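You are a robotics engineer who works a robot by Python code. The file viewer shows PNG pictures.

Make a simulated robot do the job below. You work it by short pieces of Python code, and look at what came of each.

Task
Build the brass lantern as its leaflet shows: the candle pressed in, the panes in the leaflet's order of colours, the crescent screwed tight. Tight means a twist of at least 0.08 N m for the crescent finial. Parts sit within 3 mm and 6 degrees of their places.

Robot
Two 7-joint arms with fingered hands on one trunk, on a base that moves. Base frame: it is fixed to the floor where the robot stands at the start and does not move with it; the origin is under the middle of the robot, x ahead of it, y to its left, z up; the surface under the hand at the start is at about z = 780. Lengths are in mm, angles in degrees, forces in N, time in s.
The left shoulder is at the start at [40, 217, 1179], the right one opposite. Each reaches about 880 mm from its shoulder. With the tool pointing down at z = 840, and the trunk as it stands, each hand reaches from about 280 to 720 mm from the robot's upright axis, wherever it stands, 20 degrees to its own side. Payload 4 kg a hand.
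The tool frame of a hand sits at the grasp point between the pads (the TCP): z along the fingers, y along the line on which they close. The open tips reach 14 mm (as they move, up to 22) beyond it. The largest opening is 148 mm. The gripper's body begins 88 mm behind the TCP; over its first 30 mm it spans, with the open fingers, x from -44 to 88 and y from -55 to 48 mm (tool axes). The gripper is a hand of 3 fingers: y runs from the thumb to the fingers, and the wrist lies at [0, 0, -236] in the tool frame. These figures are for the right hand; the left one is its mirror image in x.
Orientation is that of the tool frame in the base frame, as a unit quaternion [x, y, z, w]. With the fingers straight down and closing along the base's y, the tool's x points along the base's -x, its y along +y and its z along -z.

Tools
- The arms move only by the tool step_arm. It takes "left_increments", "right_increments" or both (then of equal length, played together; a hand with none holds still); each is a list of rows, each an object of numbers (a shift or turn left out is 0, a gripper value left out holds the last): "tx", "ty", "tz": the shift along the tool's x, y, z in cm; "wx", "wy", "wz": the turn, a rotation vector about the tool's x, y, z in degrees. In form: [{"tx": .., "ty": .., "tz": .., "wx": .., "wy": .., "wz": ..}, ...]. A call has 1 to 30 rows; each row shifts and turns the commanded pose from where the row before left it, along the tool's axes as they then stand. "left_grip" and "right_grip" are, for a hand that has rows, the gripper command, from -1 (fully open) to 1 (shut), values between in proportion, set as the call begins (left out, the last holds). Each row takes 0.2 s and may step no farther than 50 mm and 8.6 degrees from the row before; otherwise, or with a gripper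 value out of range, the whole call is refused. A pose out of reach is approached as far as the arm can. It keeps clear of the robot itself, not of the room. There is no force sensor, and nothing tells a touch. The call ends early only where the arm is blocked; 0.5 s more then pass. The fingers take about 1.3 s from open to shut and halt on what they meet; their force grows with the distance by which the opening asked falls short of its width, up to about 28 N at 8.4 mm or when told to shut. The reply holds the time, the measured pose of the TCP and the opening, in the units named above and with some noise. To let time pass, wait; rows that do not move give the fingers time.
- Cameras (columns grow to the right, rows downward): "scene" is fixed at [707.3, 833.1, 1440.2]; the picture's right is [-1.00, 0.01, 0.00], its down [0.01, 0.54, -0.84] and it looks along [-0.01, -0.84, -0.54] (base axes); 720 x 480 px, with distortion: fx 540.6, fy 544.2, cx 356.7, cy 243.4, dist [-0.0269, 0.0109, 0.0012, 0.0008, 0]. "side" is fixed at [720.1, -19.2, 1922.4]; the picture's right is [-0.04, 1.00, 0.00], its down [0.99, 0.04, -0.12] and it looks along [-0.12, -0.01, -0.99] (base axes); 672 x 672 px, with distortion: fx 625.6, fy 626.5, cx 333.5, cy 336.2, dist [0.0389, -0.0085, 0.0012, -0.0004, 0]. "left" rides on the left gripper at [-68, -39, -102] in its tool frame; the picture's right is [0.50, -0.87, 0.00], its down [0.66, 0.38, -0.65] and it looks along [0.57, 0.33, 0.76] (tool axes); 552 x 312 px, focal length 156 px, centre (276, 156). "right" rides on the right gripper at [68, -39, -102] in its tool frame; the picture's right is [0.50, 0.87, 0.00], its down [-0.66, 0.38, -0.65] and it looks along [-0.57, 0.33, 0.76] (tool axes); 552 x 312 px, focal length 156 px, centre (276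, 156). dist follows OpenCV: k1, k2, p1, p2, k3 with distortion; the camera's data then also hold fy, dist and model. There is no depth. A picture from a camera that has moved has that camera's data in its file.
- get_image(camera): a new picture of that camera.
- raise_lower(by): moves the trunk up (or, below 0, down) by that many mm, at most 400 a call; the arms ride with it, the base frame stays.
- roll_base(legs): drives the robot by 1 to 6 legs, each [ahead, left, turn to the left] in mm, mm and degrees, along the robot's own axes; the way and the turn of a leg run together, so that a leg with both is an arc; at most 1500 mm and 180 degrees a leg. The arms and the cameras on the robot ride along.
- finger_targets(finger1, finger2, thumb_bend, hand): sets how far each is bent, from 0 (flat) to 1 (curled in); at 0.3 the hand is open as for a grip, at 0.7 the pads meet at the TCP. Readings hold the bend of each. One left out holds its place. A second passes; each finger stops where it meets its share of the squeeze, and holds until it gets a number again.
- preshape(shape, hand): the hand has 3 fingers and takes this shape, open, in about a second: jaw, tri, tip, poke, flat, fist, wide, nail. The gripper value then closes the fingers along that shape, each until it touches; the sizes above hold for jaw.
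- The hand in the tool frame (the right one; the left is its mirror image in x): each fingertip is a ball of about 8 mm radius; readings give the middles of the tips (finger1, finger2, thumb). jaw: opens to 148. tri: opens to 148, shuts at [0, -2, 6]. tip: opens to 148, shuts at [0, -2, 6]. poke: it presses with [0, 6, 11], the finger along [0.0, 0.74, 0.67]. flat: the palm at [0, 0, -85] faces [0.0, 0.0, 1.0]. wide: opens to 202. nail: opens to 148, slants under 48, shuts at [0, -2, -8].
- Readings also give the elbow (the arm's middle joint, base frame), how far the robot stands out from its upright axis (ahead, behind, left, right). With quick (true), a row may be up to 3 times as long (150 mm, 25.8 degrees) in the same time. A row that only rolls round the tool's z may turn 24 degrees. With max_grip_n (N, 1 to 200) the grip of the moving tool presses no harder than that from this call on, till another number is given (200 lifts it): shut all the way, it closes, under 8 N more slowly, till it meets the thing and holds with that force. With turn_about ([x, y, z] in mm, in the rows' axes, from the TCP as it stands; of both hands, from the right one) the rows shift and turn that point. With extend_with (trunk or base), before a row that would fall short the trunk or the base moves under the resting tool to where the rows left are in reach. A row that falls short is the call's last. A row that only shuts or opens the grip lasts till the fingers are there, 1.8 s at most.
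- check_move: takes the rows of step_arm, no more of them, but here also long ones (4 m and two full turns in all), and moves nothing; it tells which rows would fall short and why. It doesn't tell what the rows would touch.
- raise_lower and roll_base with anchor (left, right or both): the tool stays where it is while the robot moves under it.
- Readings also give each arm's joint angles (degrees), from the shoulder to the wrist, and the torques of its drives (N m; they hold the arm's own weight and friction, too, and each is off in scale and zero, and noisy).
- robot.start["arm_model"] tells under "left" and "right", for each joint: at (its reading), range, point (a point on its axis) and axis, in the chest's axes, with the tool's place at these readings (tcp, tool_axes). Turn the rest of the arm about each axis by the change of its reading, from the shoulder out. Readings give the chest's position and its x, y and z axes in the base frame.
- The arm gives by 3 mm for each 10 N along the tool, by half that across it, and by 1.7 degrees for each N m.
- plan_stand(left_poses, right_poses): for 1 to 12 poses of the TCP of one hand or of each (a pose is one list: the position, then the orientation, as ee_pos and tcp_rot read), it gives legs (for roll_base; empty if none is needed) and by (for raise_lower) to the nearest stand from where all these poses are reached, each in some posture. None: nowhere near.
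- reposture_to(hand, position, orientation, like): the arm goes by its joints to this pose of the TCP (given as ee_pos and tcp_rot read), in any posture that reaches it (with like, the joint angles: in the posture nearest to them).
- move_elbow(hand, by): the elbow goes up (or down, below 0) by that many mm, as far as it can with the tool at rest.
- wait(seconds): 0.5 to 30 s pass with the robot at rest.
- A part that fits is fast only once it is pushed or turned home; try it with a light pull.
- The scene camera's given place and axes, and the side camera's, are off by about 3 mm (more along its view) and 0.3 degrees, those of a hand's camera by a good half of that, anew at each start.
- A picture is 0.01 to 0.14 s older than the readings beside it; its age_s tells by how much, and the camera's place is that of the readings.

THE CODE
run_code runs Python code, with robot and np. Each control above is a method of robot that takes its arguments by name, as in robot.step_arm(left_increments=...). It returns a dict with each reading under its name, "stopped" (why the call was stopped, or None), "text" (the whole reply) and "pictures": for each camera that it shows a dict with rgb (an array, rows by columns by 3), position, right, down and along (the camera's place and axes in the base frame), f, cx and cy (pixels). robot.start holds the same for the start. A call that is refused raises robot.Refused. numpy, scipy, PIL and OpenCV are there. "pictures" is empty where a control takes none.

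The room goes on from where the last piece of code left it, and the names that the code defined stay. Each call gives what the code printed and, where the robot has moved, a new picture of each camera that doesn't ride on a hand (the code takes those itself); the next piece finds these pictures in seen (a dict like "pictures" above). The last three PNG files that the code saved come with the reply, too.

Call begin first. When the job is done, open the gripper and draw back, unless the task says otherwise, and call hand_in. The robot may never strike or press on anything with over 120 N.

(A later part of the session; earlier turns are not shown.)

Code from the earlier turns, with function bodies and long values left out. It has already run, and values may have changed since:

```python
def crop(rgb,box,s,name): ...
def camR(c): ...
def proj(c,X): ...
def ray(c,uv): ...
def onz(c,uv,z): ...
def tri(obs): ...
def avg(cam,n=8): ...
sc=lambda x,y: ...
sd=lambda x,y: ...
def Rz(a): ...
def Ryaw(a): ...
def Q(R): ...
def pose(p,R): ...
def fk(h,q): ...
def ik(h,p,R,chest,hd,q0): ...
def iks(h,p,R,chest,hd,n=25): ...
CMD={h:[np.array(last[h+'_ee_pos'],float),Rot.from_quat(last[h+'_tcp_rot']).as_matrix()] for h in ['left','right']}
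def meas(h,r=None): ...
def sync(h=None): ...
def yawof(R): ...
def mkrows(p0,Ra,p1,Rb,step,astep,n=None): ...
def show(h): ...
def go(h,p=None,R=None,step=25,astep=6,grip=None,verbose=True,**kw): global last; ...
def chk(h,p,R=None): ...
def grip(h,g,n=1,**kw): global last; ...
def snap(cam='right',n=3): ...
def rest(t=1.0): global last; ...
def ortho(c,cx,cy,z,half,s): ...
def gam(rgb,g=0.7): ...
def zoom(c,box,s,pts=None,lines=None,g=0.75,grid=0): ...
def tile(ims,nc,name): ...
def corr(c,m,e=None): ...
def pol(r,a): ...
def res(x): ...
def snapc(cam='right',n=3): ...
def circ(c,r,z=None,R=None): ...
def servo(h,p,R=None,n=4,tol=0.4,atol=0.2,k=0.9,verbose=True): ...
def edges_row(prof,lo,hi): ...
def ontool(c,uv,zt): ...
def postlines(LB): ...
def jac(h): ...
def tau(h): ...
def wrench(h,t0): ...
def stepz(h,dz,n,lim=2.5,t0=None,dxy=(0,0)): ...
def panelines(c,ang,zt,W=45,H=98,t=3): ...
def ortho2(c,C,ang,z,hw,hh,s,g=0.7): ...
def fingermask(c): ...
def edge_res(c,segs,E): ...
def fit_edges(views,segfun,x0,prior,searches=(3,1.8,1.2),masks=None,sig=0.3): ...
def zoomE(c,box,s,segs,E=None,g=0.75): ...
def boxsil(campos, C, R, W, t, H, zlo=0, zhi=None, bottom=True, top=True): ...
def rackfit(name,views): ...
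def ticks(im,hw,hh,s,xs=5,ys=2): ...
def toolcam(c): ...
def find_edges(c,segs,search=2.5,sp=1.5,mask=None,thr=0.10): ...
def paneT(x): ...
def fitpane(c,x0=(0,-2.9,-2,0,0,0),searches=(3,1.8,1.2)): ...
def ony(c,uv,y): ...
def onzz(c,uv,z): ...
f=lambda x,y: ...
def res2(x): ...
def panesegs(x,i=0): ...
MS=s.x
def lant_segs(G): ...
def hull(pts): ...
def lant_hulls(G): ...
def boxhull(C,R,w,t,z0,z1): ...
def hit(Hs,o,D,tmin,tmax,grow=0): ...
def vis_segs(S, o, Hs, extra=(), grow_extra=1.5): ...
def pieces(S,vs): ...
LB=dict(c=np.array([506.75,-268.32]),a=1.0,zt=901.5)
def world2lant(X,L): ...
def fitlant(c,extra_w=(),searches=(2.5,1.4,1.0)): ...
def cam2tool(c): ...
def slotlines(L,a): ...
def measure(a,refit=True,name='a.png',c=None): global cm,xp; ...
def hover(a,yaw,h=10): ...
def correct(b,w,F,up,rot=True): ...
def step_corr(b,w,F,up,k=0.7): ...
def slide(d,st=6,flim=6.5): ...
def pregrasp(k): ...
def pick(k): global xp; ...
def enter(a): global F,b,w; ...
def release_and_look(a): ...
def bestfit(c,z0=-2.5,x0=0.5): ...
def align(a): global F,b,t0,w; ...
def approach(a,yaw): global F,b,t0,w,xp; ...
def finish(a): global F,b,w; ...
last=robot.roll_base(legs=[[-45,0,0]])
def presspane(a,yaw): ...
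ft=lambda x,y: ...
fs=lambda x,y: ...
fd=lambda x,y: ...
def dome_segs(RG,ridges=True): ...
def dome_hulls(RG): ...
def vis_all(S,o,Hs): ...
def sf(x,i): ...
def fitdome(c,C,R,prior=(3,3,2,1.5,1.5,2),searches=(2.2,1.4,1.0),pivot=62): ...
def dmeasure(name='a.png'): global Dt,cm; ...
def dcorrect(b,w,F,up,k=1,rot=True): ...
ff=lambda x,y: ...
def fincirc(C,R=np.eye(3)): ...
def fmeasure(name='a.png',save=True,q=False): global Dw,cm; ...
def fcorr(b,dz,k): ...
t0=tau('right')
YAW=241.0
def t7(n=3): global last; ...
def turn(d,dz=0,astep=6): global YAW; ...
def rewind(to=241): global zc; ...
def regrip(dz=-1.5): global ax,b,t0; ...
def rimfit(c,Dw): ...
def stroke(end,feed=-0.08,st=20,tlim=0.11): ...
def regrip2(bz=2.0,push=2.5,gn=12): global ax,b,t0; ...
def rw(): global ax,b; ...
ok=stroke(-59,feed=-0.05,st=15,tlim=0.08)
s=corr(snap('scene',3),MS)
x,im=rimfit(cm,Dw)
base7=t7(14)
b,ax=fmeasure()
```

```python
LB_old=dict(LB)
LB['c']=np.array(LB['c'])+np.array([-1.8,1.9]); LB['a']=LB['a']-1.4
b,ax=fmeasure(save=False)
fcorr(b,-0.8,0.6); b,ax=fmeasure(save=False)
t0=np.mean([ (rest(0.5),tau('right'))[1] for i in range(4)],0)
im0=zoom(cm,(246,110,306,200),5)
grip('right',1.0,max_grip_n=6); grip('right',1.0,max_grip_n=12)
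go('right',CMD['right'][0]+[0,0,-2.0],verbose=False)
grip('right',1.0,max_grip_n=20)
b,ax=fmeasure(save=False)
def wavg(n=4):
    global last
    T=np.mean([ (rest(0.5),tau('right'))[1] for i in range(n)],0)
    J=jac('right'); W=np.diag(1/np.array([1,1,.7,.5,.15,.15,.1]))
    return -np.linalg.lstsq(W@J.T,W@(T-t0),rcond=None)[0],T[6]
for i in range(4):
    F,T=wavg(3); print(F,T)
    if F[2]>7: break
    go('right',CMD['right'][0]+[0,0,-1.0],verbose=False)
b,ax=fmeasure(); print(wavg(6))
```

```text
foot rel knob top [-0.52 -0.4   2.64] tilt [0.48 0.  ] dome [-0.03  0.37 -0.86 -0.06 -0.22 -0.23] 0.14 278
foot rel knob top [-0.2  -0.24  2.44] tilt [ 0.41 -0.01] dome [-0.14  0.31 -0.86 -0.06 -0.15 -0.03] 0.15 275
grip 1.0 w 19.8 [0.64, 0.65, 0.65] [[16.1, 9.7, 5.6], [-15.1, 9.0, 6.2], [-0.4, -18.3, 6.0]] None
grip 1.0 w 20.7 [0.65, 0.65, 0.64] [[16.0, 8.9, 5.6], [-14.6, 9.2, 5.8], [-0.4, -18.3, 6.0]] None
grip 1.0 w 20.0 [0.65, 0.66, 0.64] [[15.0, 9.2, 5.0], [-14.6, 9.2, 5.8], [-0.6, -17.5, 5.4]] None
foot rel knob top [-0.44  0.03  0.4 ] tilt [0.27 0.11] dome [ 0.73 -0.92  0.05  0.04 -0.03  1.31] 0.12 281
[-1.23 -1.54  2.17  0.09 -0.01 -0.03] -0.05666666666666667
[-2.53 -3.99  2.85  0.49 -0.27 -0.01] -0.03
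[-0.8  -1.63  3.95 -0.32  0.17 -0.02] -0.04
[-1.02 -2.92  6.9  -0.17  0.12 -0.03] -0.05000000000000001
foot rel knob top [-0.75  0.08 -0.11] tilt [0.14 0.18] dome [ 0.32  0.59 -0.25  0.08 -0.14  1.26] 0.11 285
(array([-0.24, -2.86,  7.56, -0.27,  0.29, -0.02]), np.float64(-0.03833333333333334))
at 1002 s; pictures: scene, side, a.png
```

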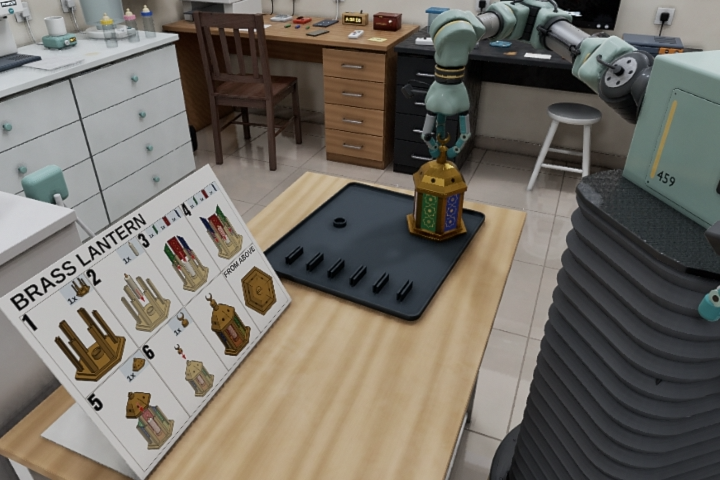

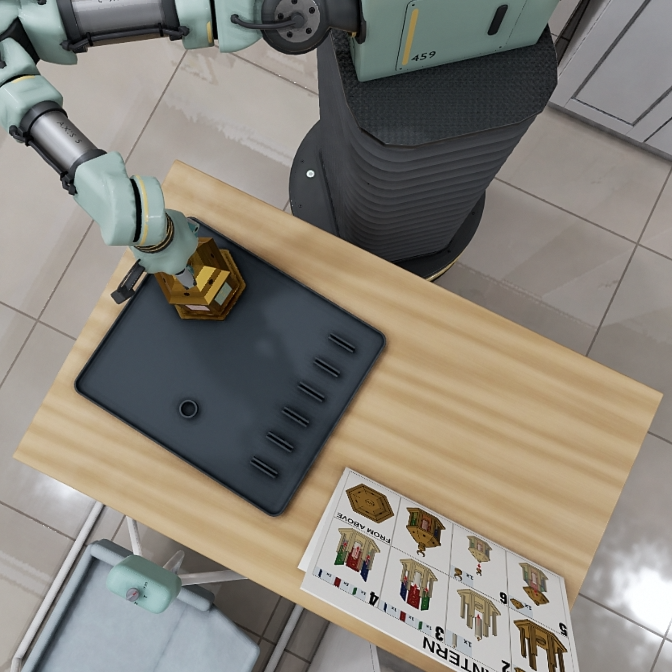

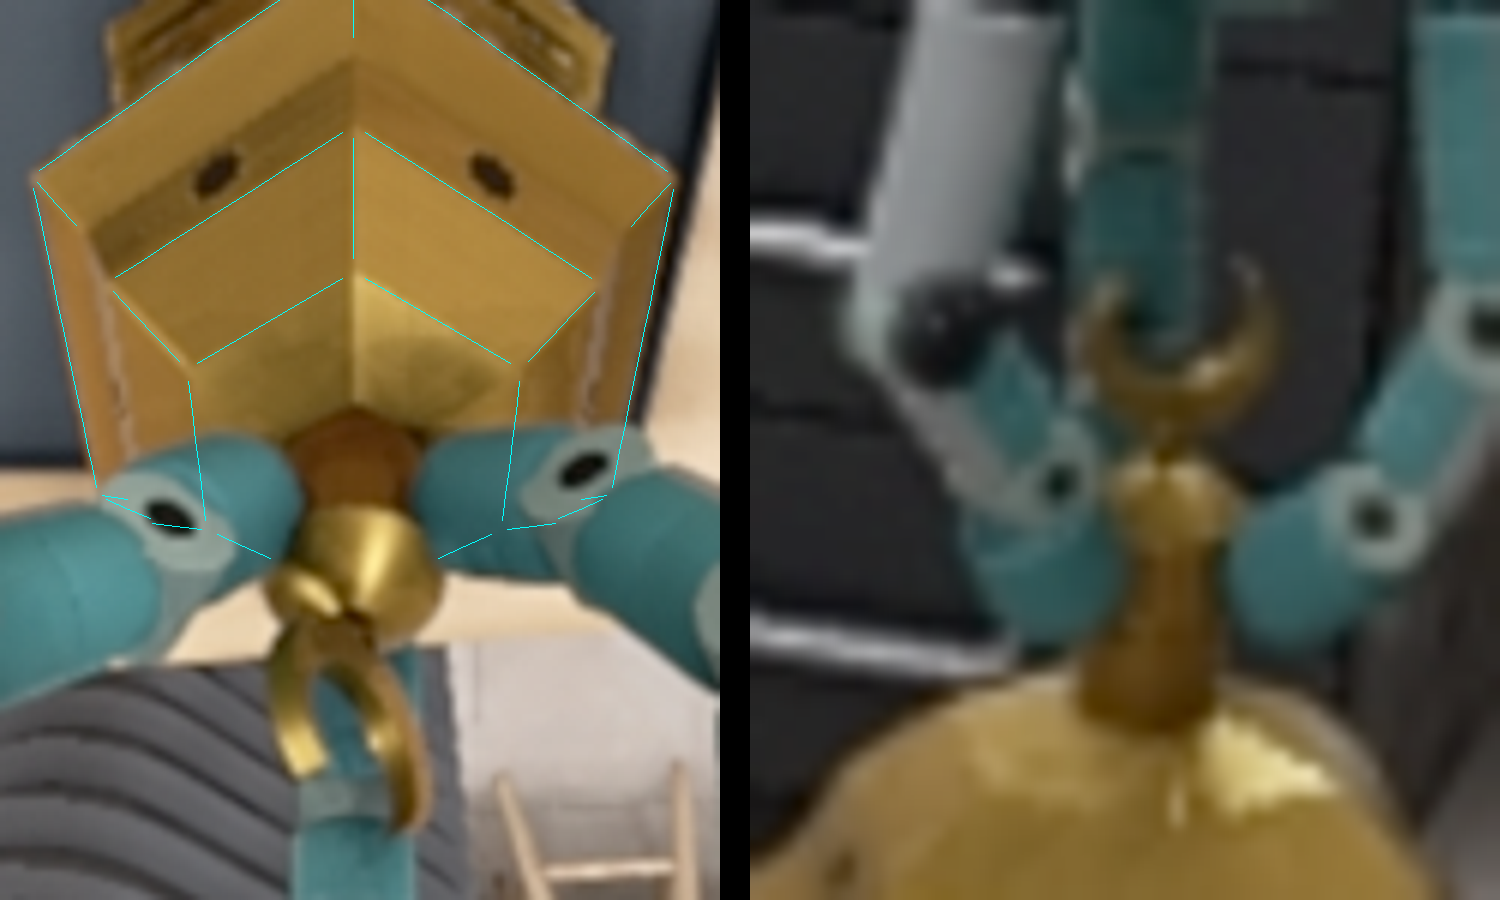

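```python
ims=[zoom(cm,(246,110,306,200),4)]
def tstep(d=4,comp=0.55):
    global YAW,b,ax
    YAW-=d
    go('right',CMD['right'][0]-comp*CMD['right'][1][:,0],Ryaw(YAW),verbose=False)
    F,T=wavg(6); print('yaw',YAW,'twist %.3f'%(T-base7),'F',F[:3],last['right_fingertips'])
    b,ax=fmeasure(); ims.append(zoom(cm,(246,110,306,200),4))
    return T-base7,F
for i in range(5):
    T,F=tstep()
    if T>0.15 or np.hypot(*ax)>1.0: break
tile(ims,7,'b.png')
```

```text
yaw 117.0 twist 0.045 F [-1.51 -2.41  7.18] [[16.1, 7.4, 5.7], [-14.1, 7.9, 5.5], [0.4, -18.3, 5.1]]
foot rel knob top [-1.32  0.21 -0.63] tilt [0.06 0.29] dome [ 0.69 -0.07 -0.93  0.05 -0.05  1.08] 0.17 296
yaw 113.0 twist 0.113 F [-2.37 -2.86  7.21] [[16.1, 7.4, 5.7], [-14.3, 6.6, 5.4], [0.4, -18.3, 5.1]]
foot rel knob top [-1.17  0.12 -0.2 ] tilt [0.26 0.06] dome [ 1.66  0.13  0.06 -0.15 -0.43 -0.26] 0.16 287
yaw 109.0 twist 0.031 F [ 6.15 -1.57  3.49] [[15.2, 11.1, 5.1], [-11.1, -11.0, -0.9], [-0.3, -13.9, 4.1]]
foot rel knob top [ 3.9   0.54 -2.07] tilt [0.08 0.64] dome [-0.84 -0.17  0.79  0.07 -0.51  0.16] 0.16 278
yaw 105.0 twist 0.031 F [ 7.63 -0.91  3.88] [[16.2, 10.4, 5.5], [-9.4, -10.4, -1.4], [-0.3, -13.9, 4.1]]
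foot rel knob top [ 4.46  0.98 -1.71] tilt [0.4  0.46] dome [-1.42 -0.65 -1.04 -0.15 -0.64  0.28] 0.15 286
yaw 101.0 twist 0.086 F [ 8.9  -1.19  4.38] [[15.8, 11.1, 5.5], [-9.4, -10.4, -1.4], [-0.3, -13.9, 4.1]]
foot rel knob top [ 4.6   1.12 -1.96] tilt [0.22 0.83] dome [-1.92 -0.04  0.36  0.07 -0.45 -0.31] 0.14 295
at 1021 s; pictures: scene, side, a.png, b.png
```

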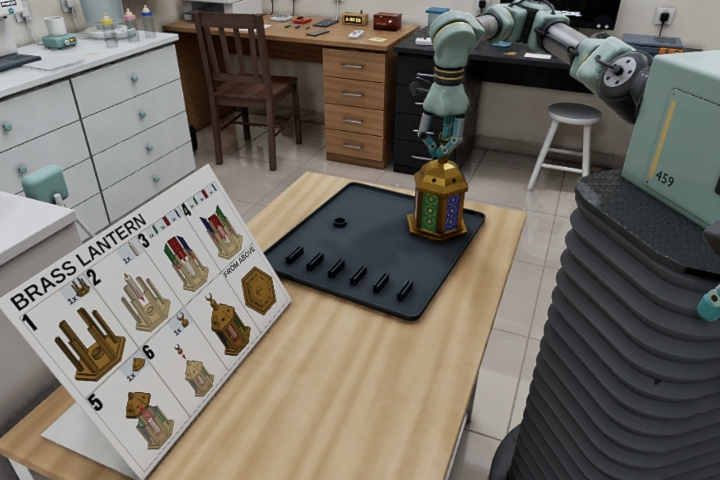

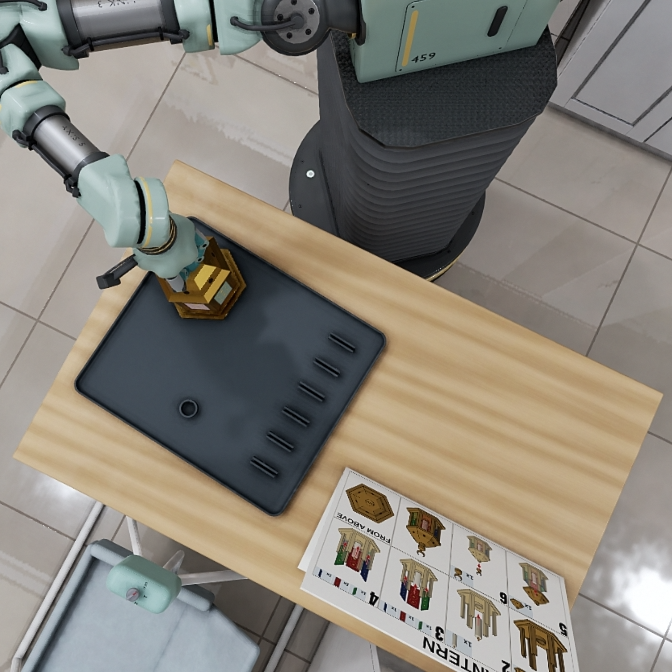

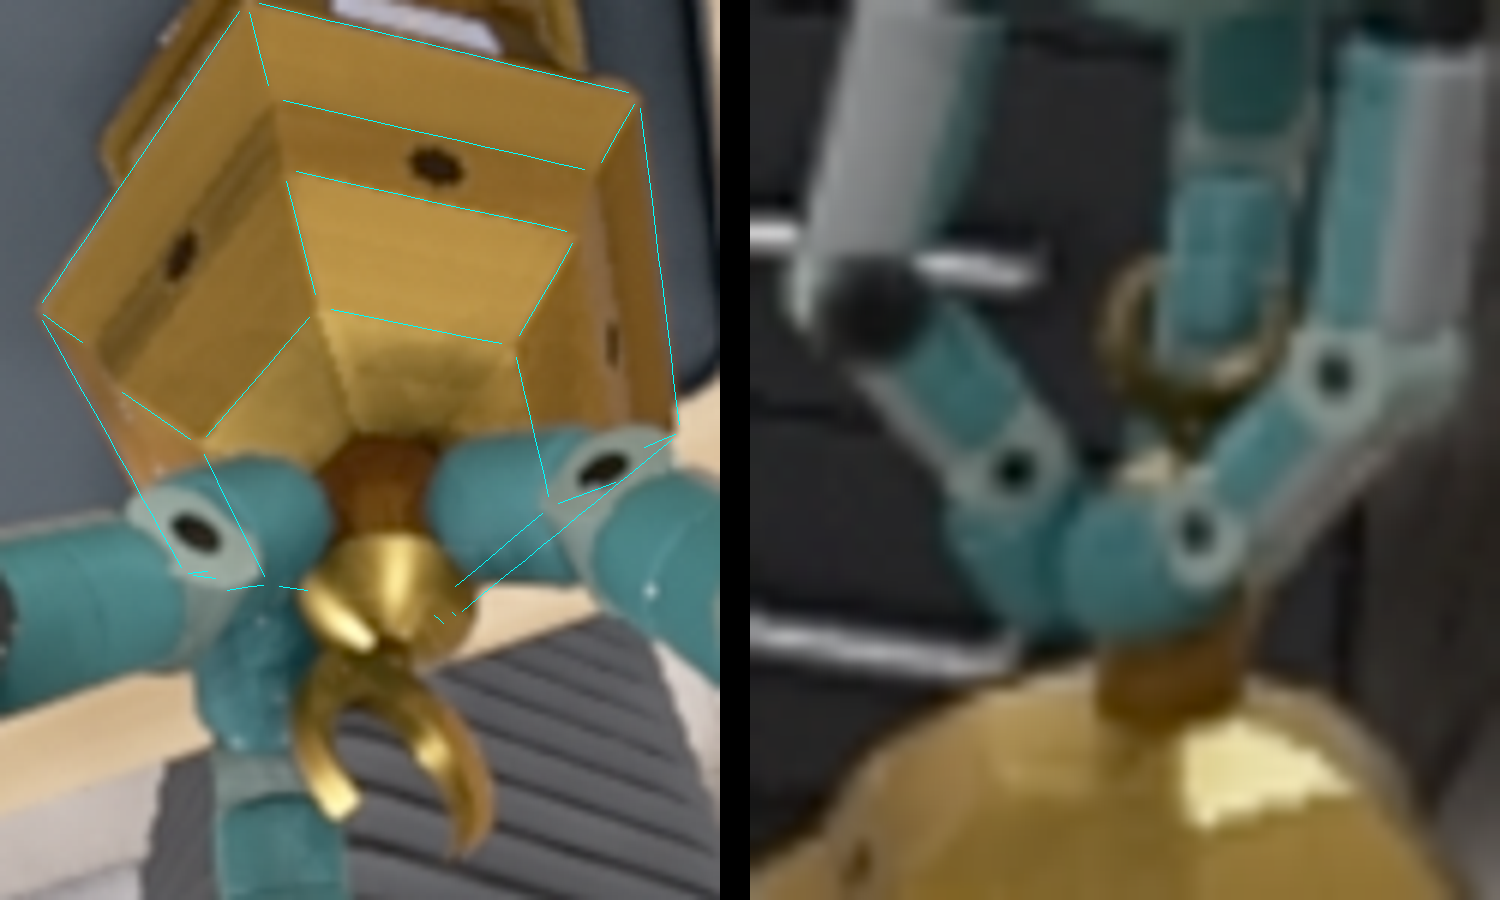

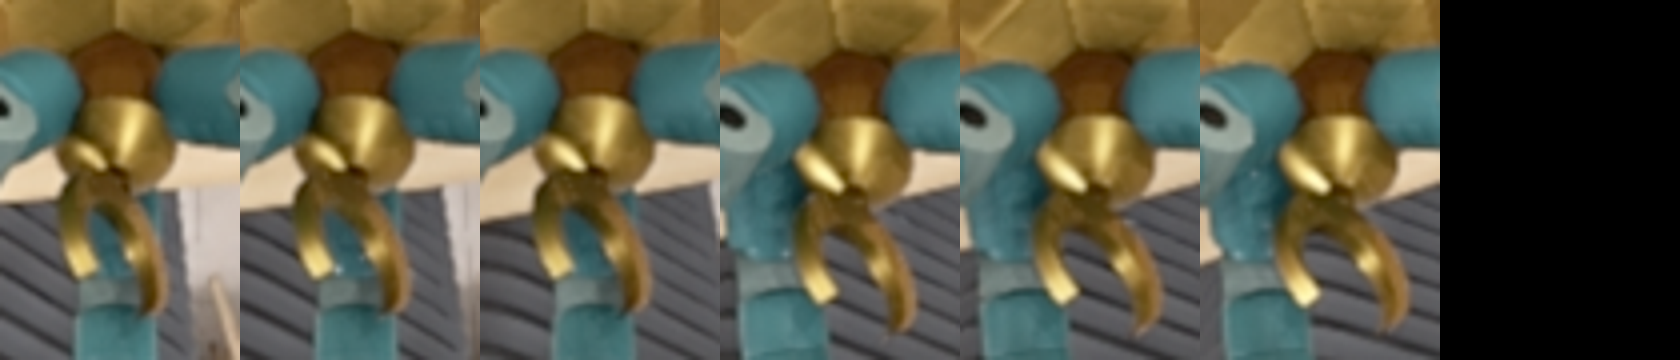

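```python
grip('right',1.0,max_grip_n=8)
grip('right',1.0,max_grip_n=3)
go('right',CMD['right'][0]+[0,0,2.0],verbose=False)
grip('right',0.6,n=3)
grip('right',0.25,n=3)
rest(0.7)
b,ax=fmeasure()
x,im=rimfit(cm,Dw)
s=corr(snap('scene',3),MS)
tile([im,zoom(s,(395,115,485,250),7)],2,'c.png')
```

```text
grip 1.0 w 19.8 [0.64, 0.72, 0.65] [[17.5, 11.7, 4.7], [-11.1, -8.9, 0.7], [-0.3, -13.9, 4.1]] None
grip 1.0 w 20.0 [0.63, 0.71, 0.65] [[18.9, 11.2, 6.1], [-13.5, -3.7, 1.9], [-1.1, -14.4, 5.2]] None
grip 0.6 w 29.4 [0.61, 0.62, 0.62] [[20.1, 12.4, 5.8], [-19.4, 10.9, 5.4], [0.5, -22.3, 6.7]] None
grip 0.25 w 56.1 [0.55, 0.55, 0.55] [[31.0, 17.5, 5.8], [-31.1, 17.5, 6.1], [-0.3, -35.7, 6.0]] None
foot rel knob top [ 1.09  3.96 -1.96] tilt [0.54 0.39] dome [-2.46 -1.9  -1.14 -0.12 -0.32 -0.95] 0.16 322
rim [84.89 13.    0.   -0.03] 0.12 43
at 1027 s; pictures: scene, side, a.png, c.png
```

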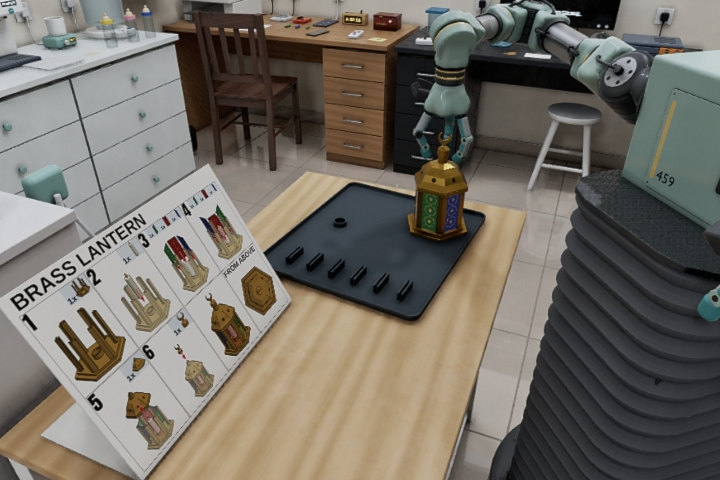

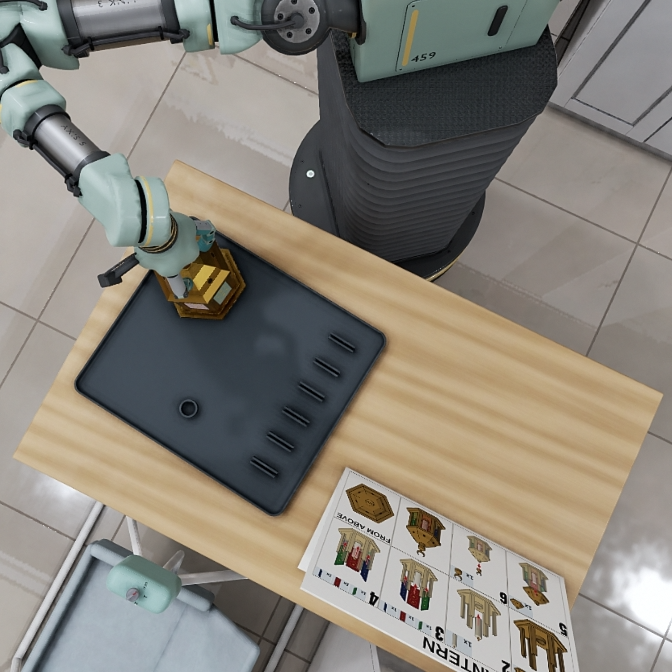

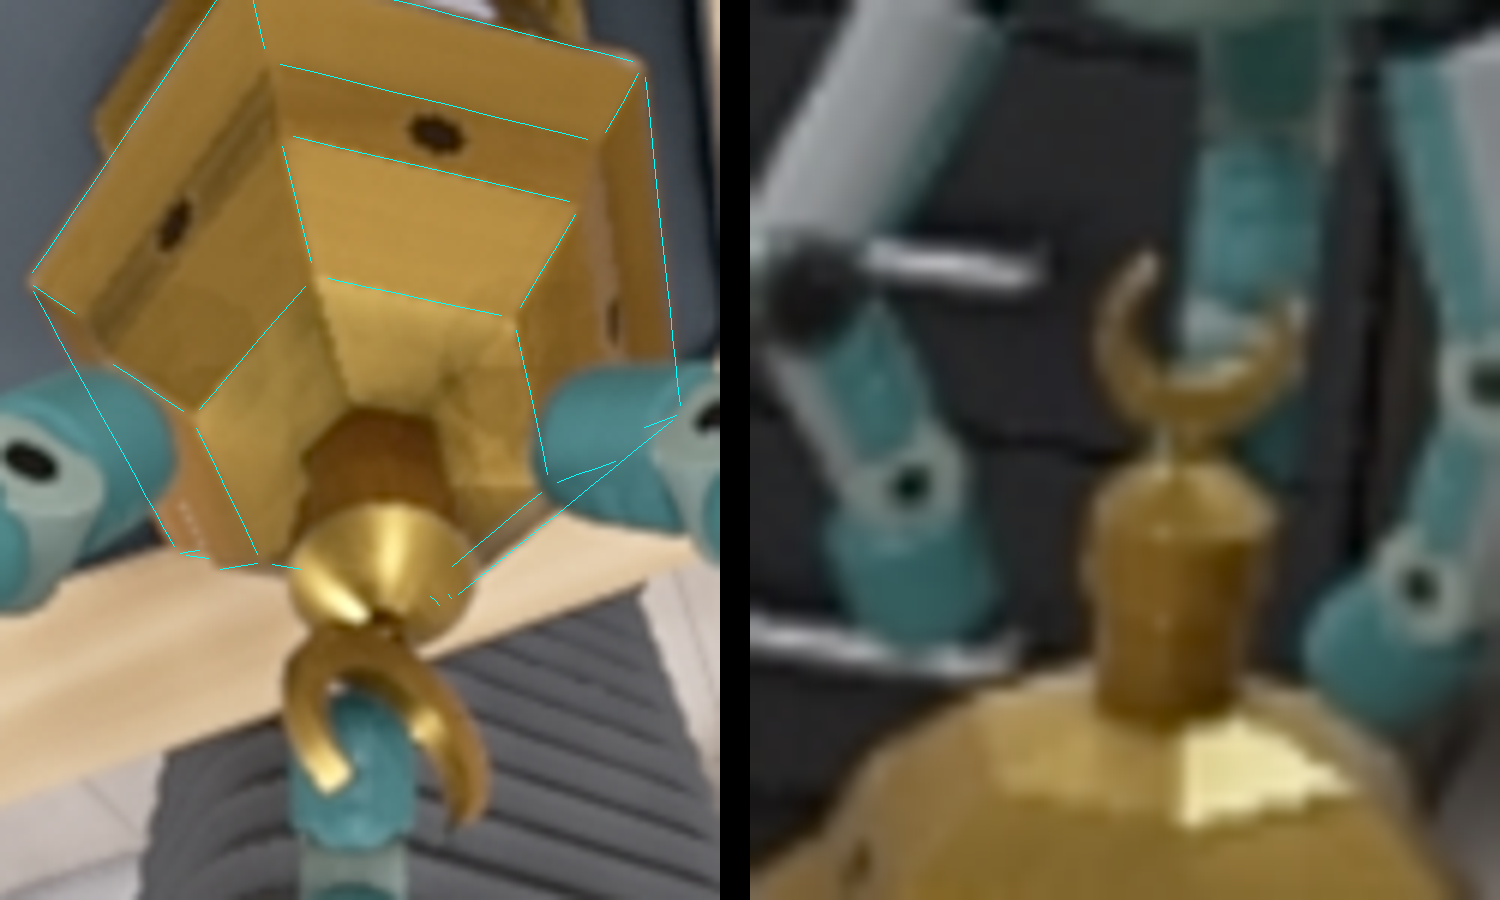

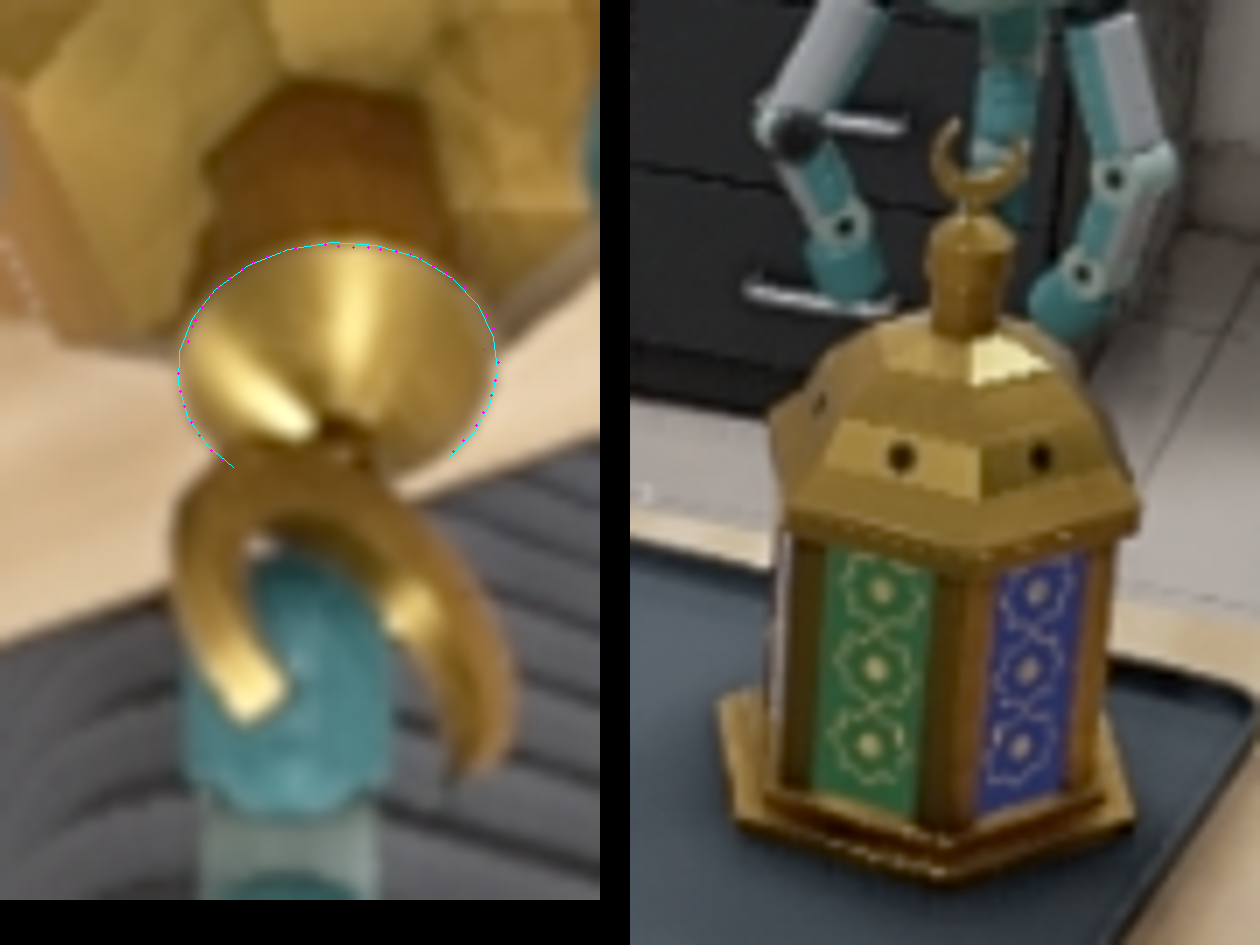

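```python
LB['c']=LB['c']+np.array([-2.2,-1.7]); LB['a']-=0.8
b,ax=fmeasure(save=False)
fcorr(b,2.5,0.8)
while YAW<121: turn(min(20,121-YAW))
rest(0.7); b,ax=fmeasure(save=False)
fcorr(b,float(np.clip(2.4-b[2],-2.5,2.5)),0.7); b,ax=fmeasure(save=False)
c121=cm; D121=Dw
im1=zoom(cm,(246,110,306,200),5)
turn(30); rest(0.7); b,ax=fmeasure(save=False); c151=cm; D151=Dw
tile([im0,im1,zoom(cm,(246,110,306,200),5)]+ims[:3],6,'b.png')
tile([zoom(c121,(246,130,306,200),12),zoom(c151,(246,130,306,200),12)],2,'c.png')
```

```text
foot rel knob top [ 1.11  3.96 -1.94] tilt [0.56 0.38] dome [-0.25 -0.21 -1.15 -0.13 -0.34 -0.15] 0.17 322
foot rel knob top [0.83 0.1  0.29] tilt [0.79 0.29] dome [ 0.21  1.08 -0.01 -0.08 -0.53 -0.14] 0.19 286
foot rel knob top [0.39 0.1  2.42] tilt [0.94 0.19] dome [ 0.16  0.95 -0.68 -0.13 -0.58 -0.33] 0.17 278
foot rel knob top [0.12 0.12 3.23] tilt [0.41 0.48] dome [ 0.19  0.96 -1.1   0.17 -0.12 -0.75] 0.19 314
at 1034 s; pictures: scene, side, b.png, c.png
```

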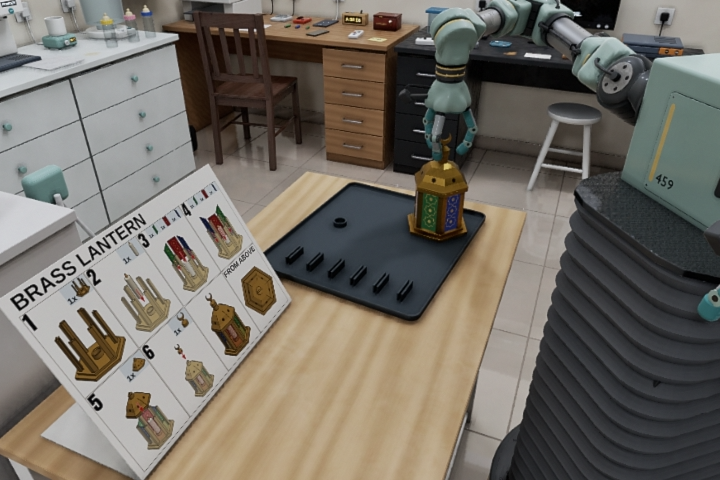

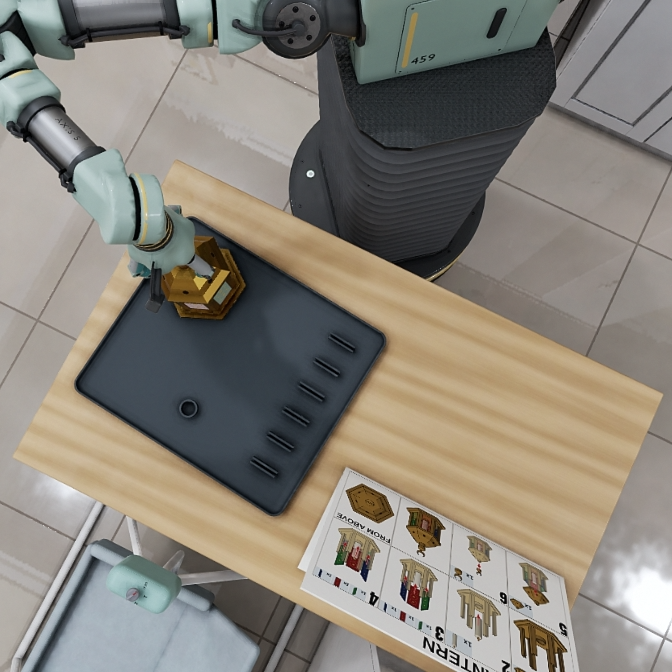

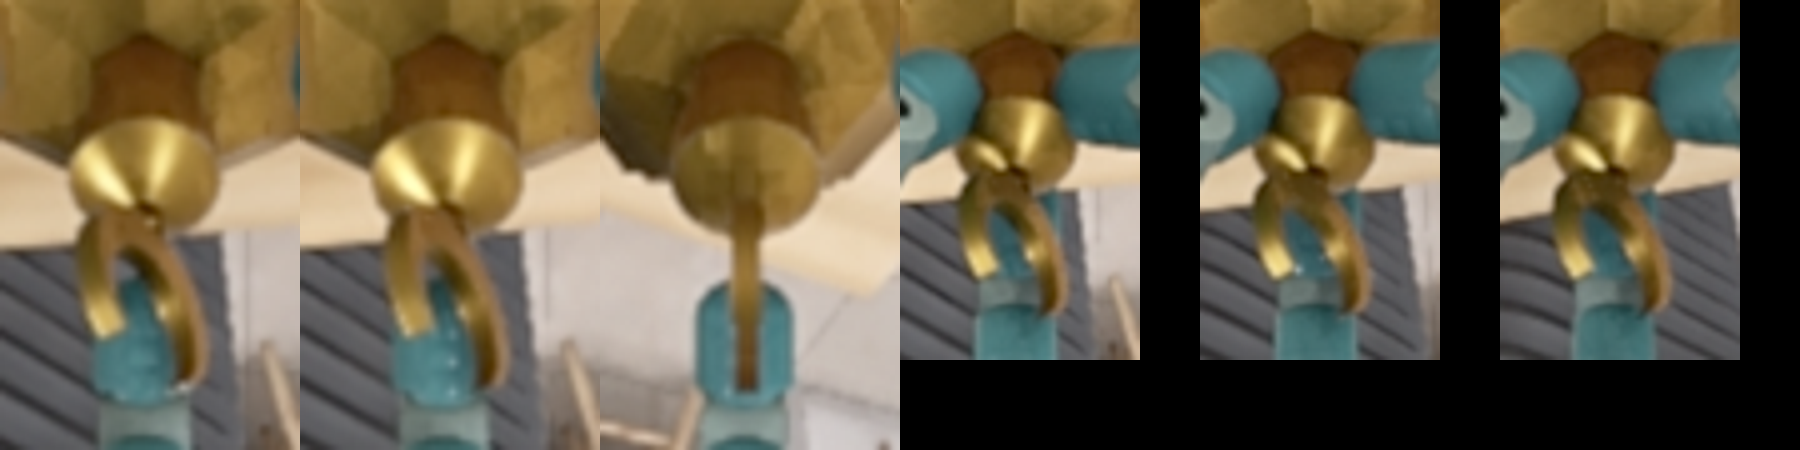

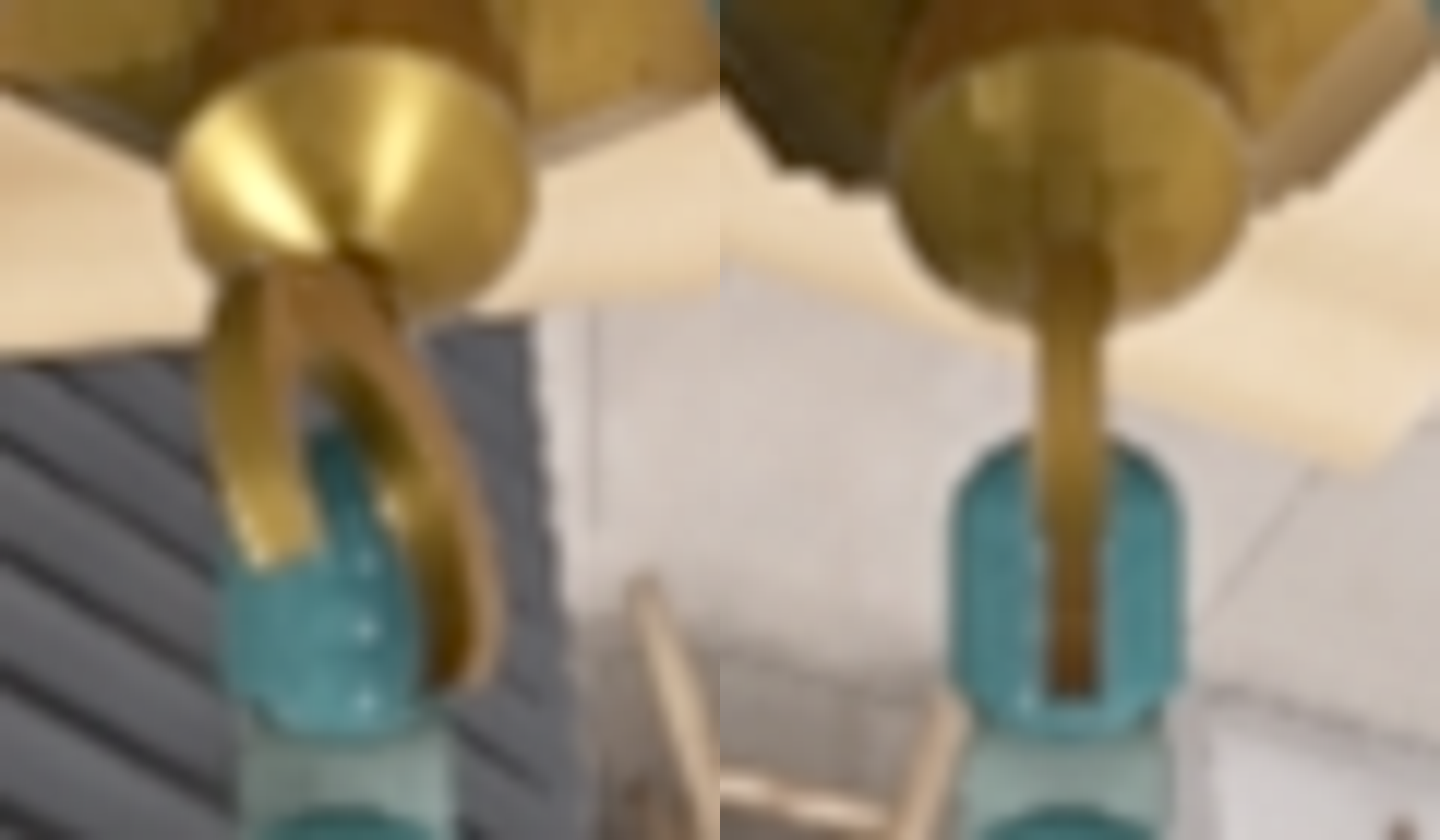

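```python
turn(4); turn(-4); base7=t7(20); print('base',base7,YAW)
fcorr(b,-1.2,0.0); b,ax=fmeasure(save=False)
t0=np.mean([ (rest(0.5),tau('right'))[1] for i in range(4)],0)
ims=[zoom(cm,(256,125,296,200),6)]
grip('right',1.0,max_grip_n=6); grip('right',1.0,max_grip_n=11)
go('right',CMD['right'][0]+[0,0,-2.5],verbose=False)
grip('right',1.0,max_grip_n=15)
for i in range(3):
    F,T=wavg(3); print(F,T)
    if F[2]>4: break
    go('right',CMD['right'][0]+[0,0,-1.0],verbose=False)
b,ax=fmeasure(); ims.append(zoom(cm,(256,125,296,200),6))
def tstep(d=3,comp=0.2,n=8):
    global YAW,b,ax
    YAW-=d
    go('right',CMD['right'][0]-comp*CMD['right'][1][:,0],Ryaw(YAW),verbose=False)
    F,T=wavg(n); print('yaw',YAW,'twist %.3f'%(T-base7),'F tool',CMD['right'][1].T@F[:3],last['right_fingertips'])
    b,ax=fmeasure(); ims.append(zoom(cm,(256,125,296,200),6))
    return T-base7,F
for i in range(3):
    T,F=tstep()
    if T>0.125 or np.hypot(*ax)>1.3 or last['right_fingertips'][1][1]<6.8: break
tile(ims,8,'b.png')
```

```text
base -0.03500000000000001 151.0
foot rel knob top [0.29 1.03 1.78] tilt [0.06 0.55] dome [-0.82  1.97 -1.16  0.4  -0.15 -0.59] 0.17 316
grip 1.0 w 21.4 [0.64, 0.65, 0.64] [[17.3, 9.2, 5.2], [-15.3, 9.1, 6.4], [0.6, -18.4, 5.9]] None
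grip 1.0 w 22.1 [0.64, 0.66, 0.64] [[16.1, 10.4, 5.0], [-13.8, 8.3, 5.8], [0.2, -18.6, 4.5]] None
grip 1.0 w 22.7 [0.65, 0.66, 0.64] [[16.1, 10.4, 5.0], [-14.4, 7.7, 5.2], [-0.1, -17.1, 4.8]] None
[-2.54 -1.31  1.16  0.32 -0.39 -0.02] -0.043333333333333335
[-3.34 -2.44  3.55  0.49 -0.52 -0.  ] -0.02666666666666667
[-1.64 -2.34  5.73  0.38 -0.11 -0.02] -0.043333333333333335
foot rel knob top [-1.43  0.83 -0.24] tilt [-0.14  0.55] dome [ 0.5   0.34 -0.6   0.24  0.02 -0.17] 0.14 326
yaw 148.0 twist 0.043 F tool [-0.82  3.32 -5.13] [[16.0, 10.2, 5.3], [-14.4, 8.4, 5.3], [-0.1, -17.1, 4.8]]
foot rel knob top [-1.36  1.44 -0.21] tilt [0.2  0.72] dome [ 0.13  0.54 -0.21  0.36 -0.07 -0.01] 0.12 329
yaw 145.0 twist 0.090 F tool [ 0.42  0.96 -5.12] [[16.1, 9.3, 5.3], [-13.3, 8.0, 5.0], [-0.1, -17.1, 4.8]]
foot rel knob top [-1.41  1.37 -0.32] tilt [0.07 0.67] dome [ 1.09  0.06 -0.52  0.22 -0.09 -0.58] 0.16 325
yaw 142.0 twist 0.113 F tool [-0.02  1.25 -4.94] [[16.1, 9.3, 5.3], [-12.5, 8.1, 5.2], [-0.1, -17.1, 4.8]]
foot rel knob top [-1.28  1.45 -0.71] tilt [0.08 0.69] dome [ 0.45  0.41 -0.5   0.31 -0.22 -1.85] 0.20 321
at 1073 s; pictures: scene, side, a.png, b.png
```

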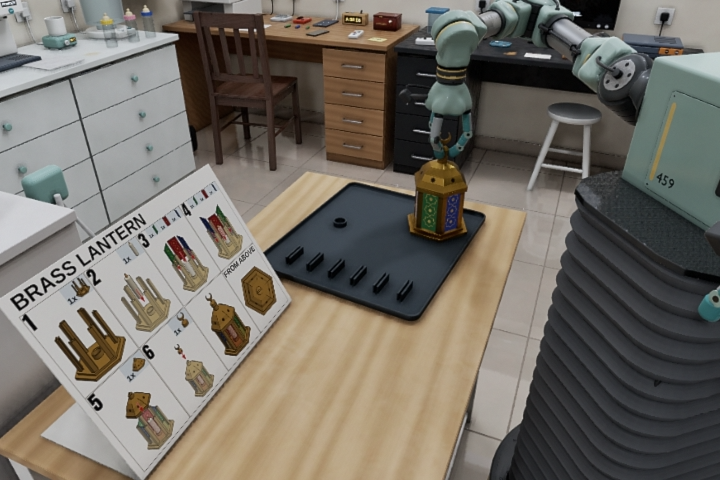

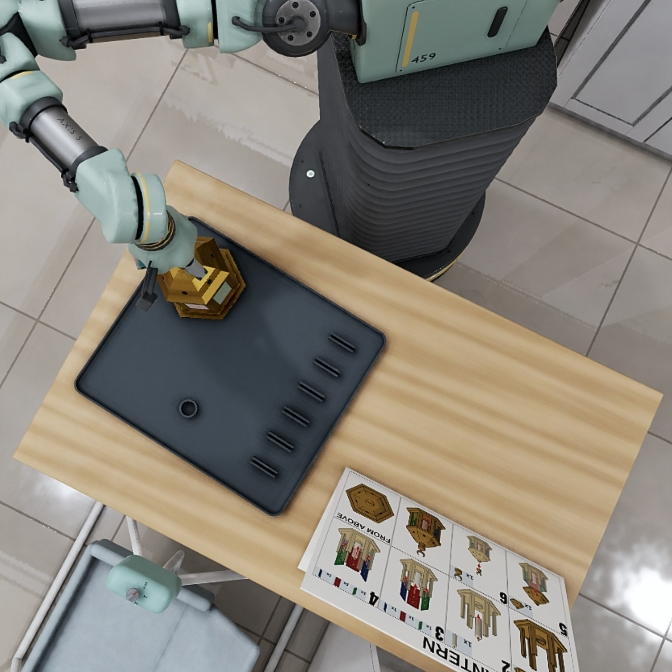

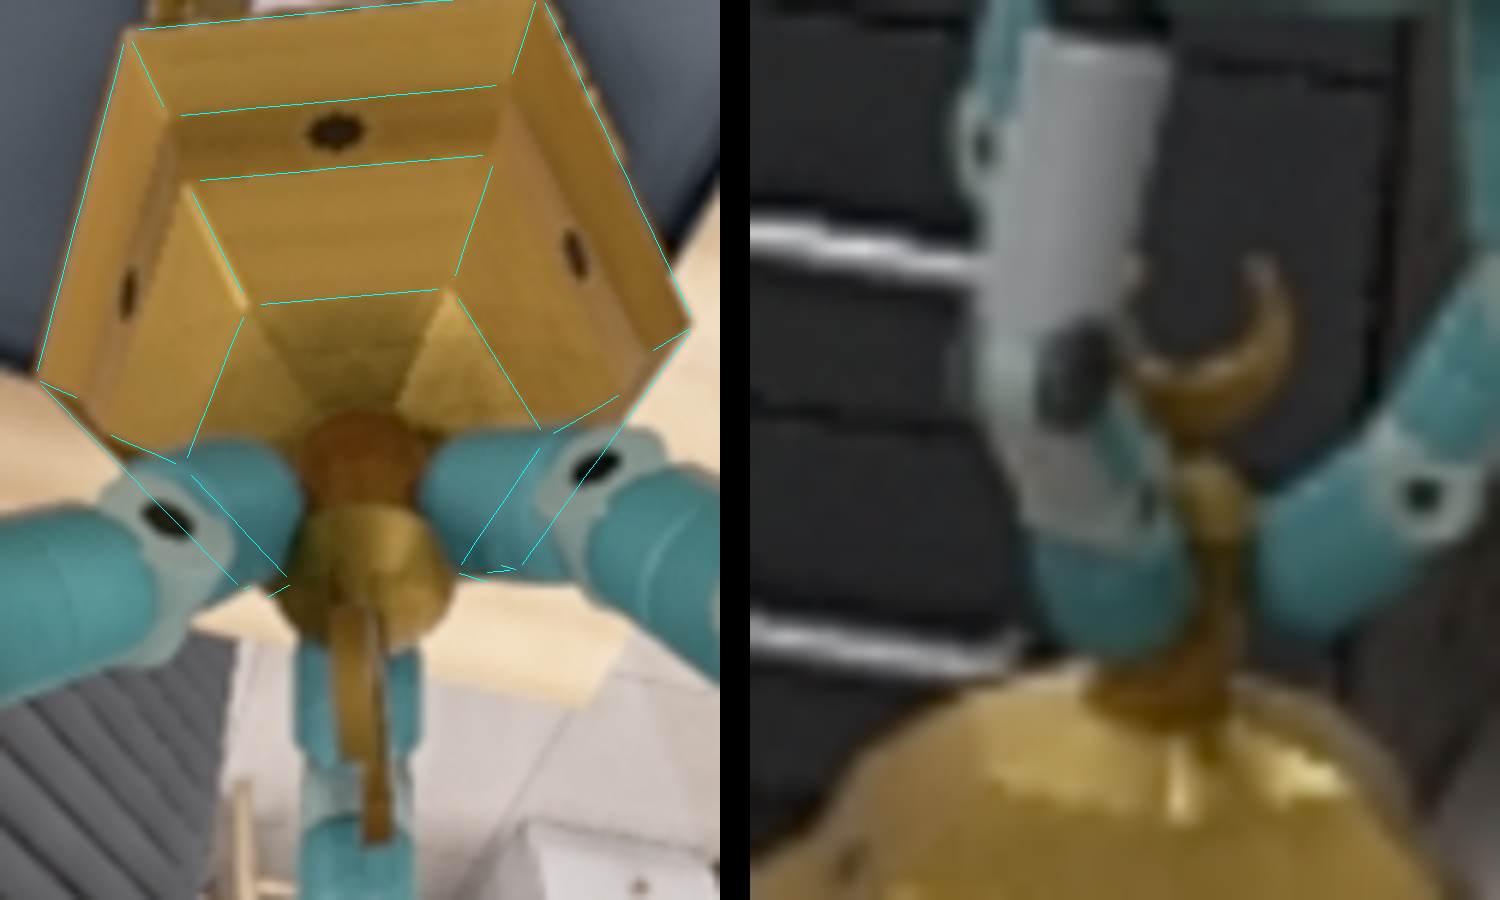

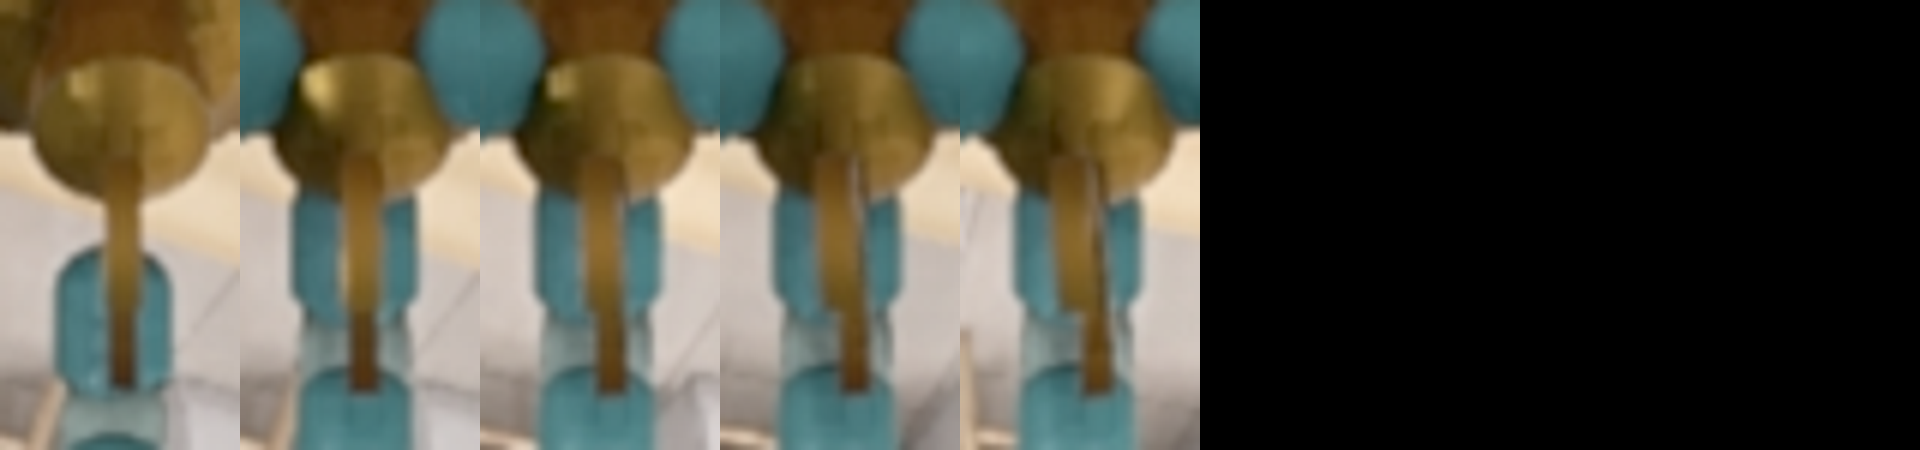

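```python
print('hold',t7(12)-base7)
LB['a']-=1.5
T,F=tstep(3,0.2,14)
tile(ims,8,'b.png')
```

```text
hold 0.12916666666666668
yaw 139.0 twist 0.169 F tool [-0.05  1.63 -2.74] [[16.1, 9.3, 5.0], [-12.4, 8.0, 5.5], [-0.5, -15.4, 4.8]]
foot rel knob top [-0.93  1.8  -0.26] tilt [0.03 0.71] dome [-0.35  1.2  -1.76  0.33 -0.08 -0.71] 0.15 313
at 1086 s; pictures: scene, side, a.png, b.png
```

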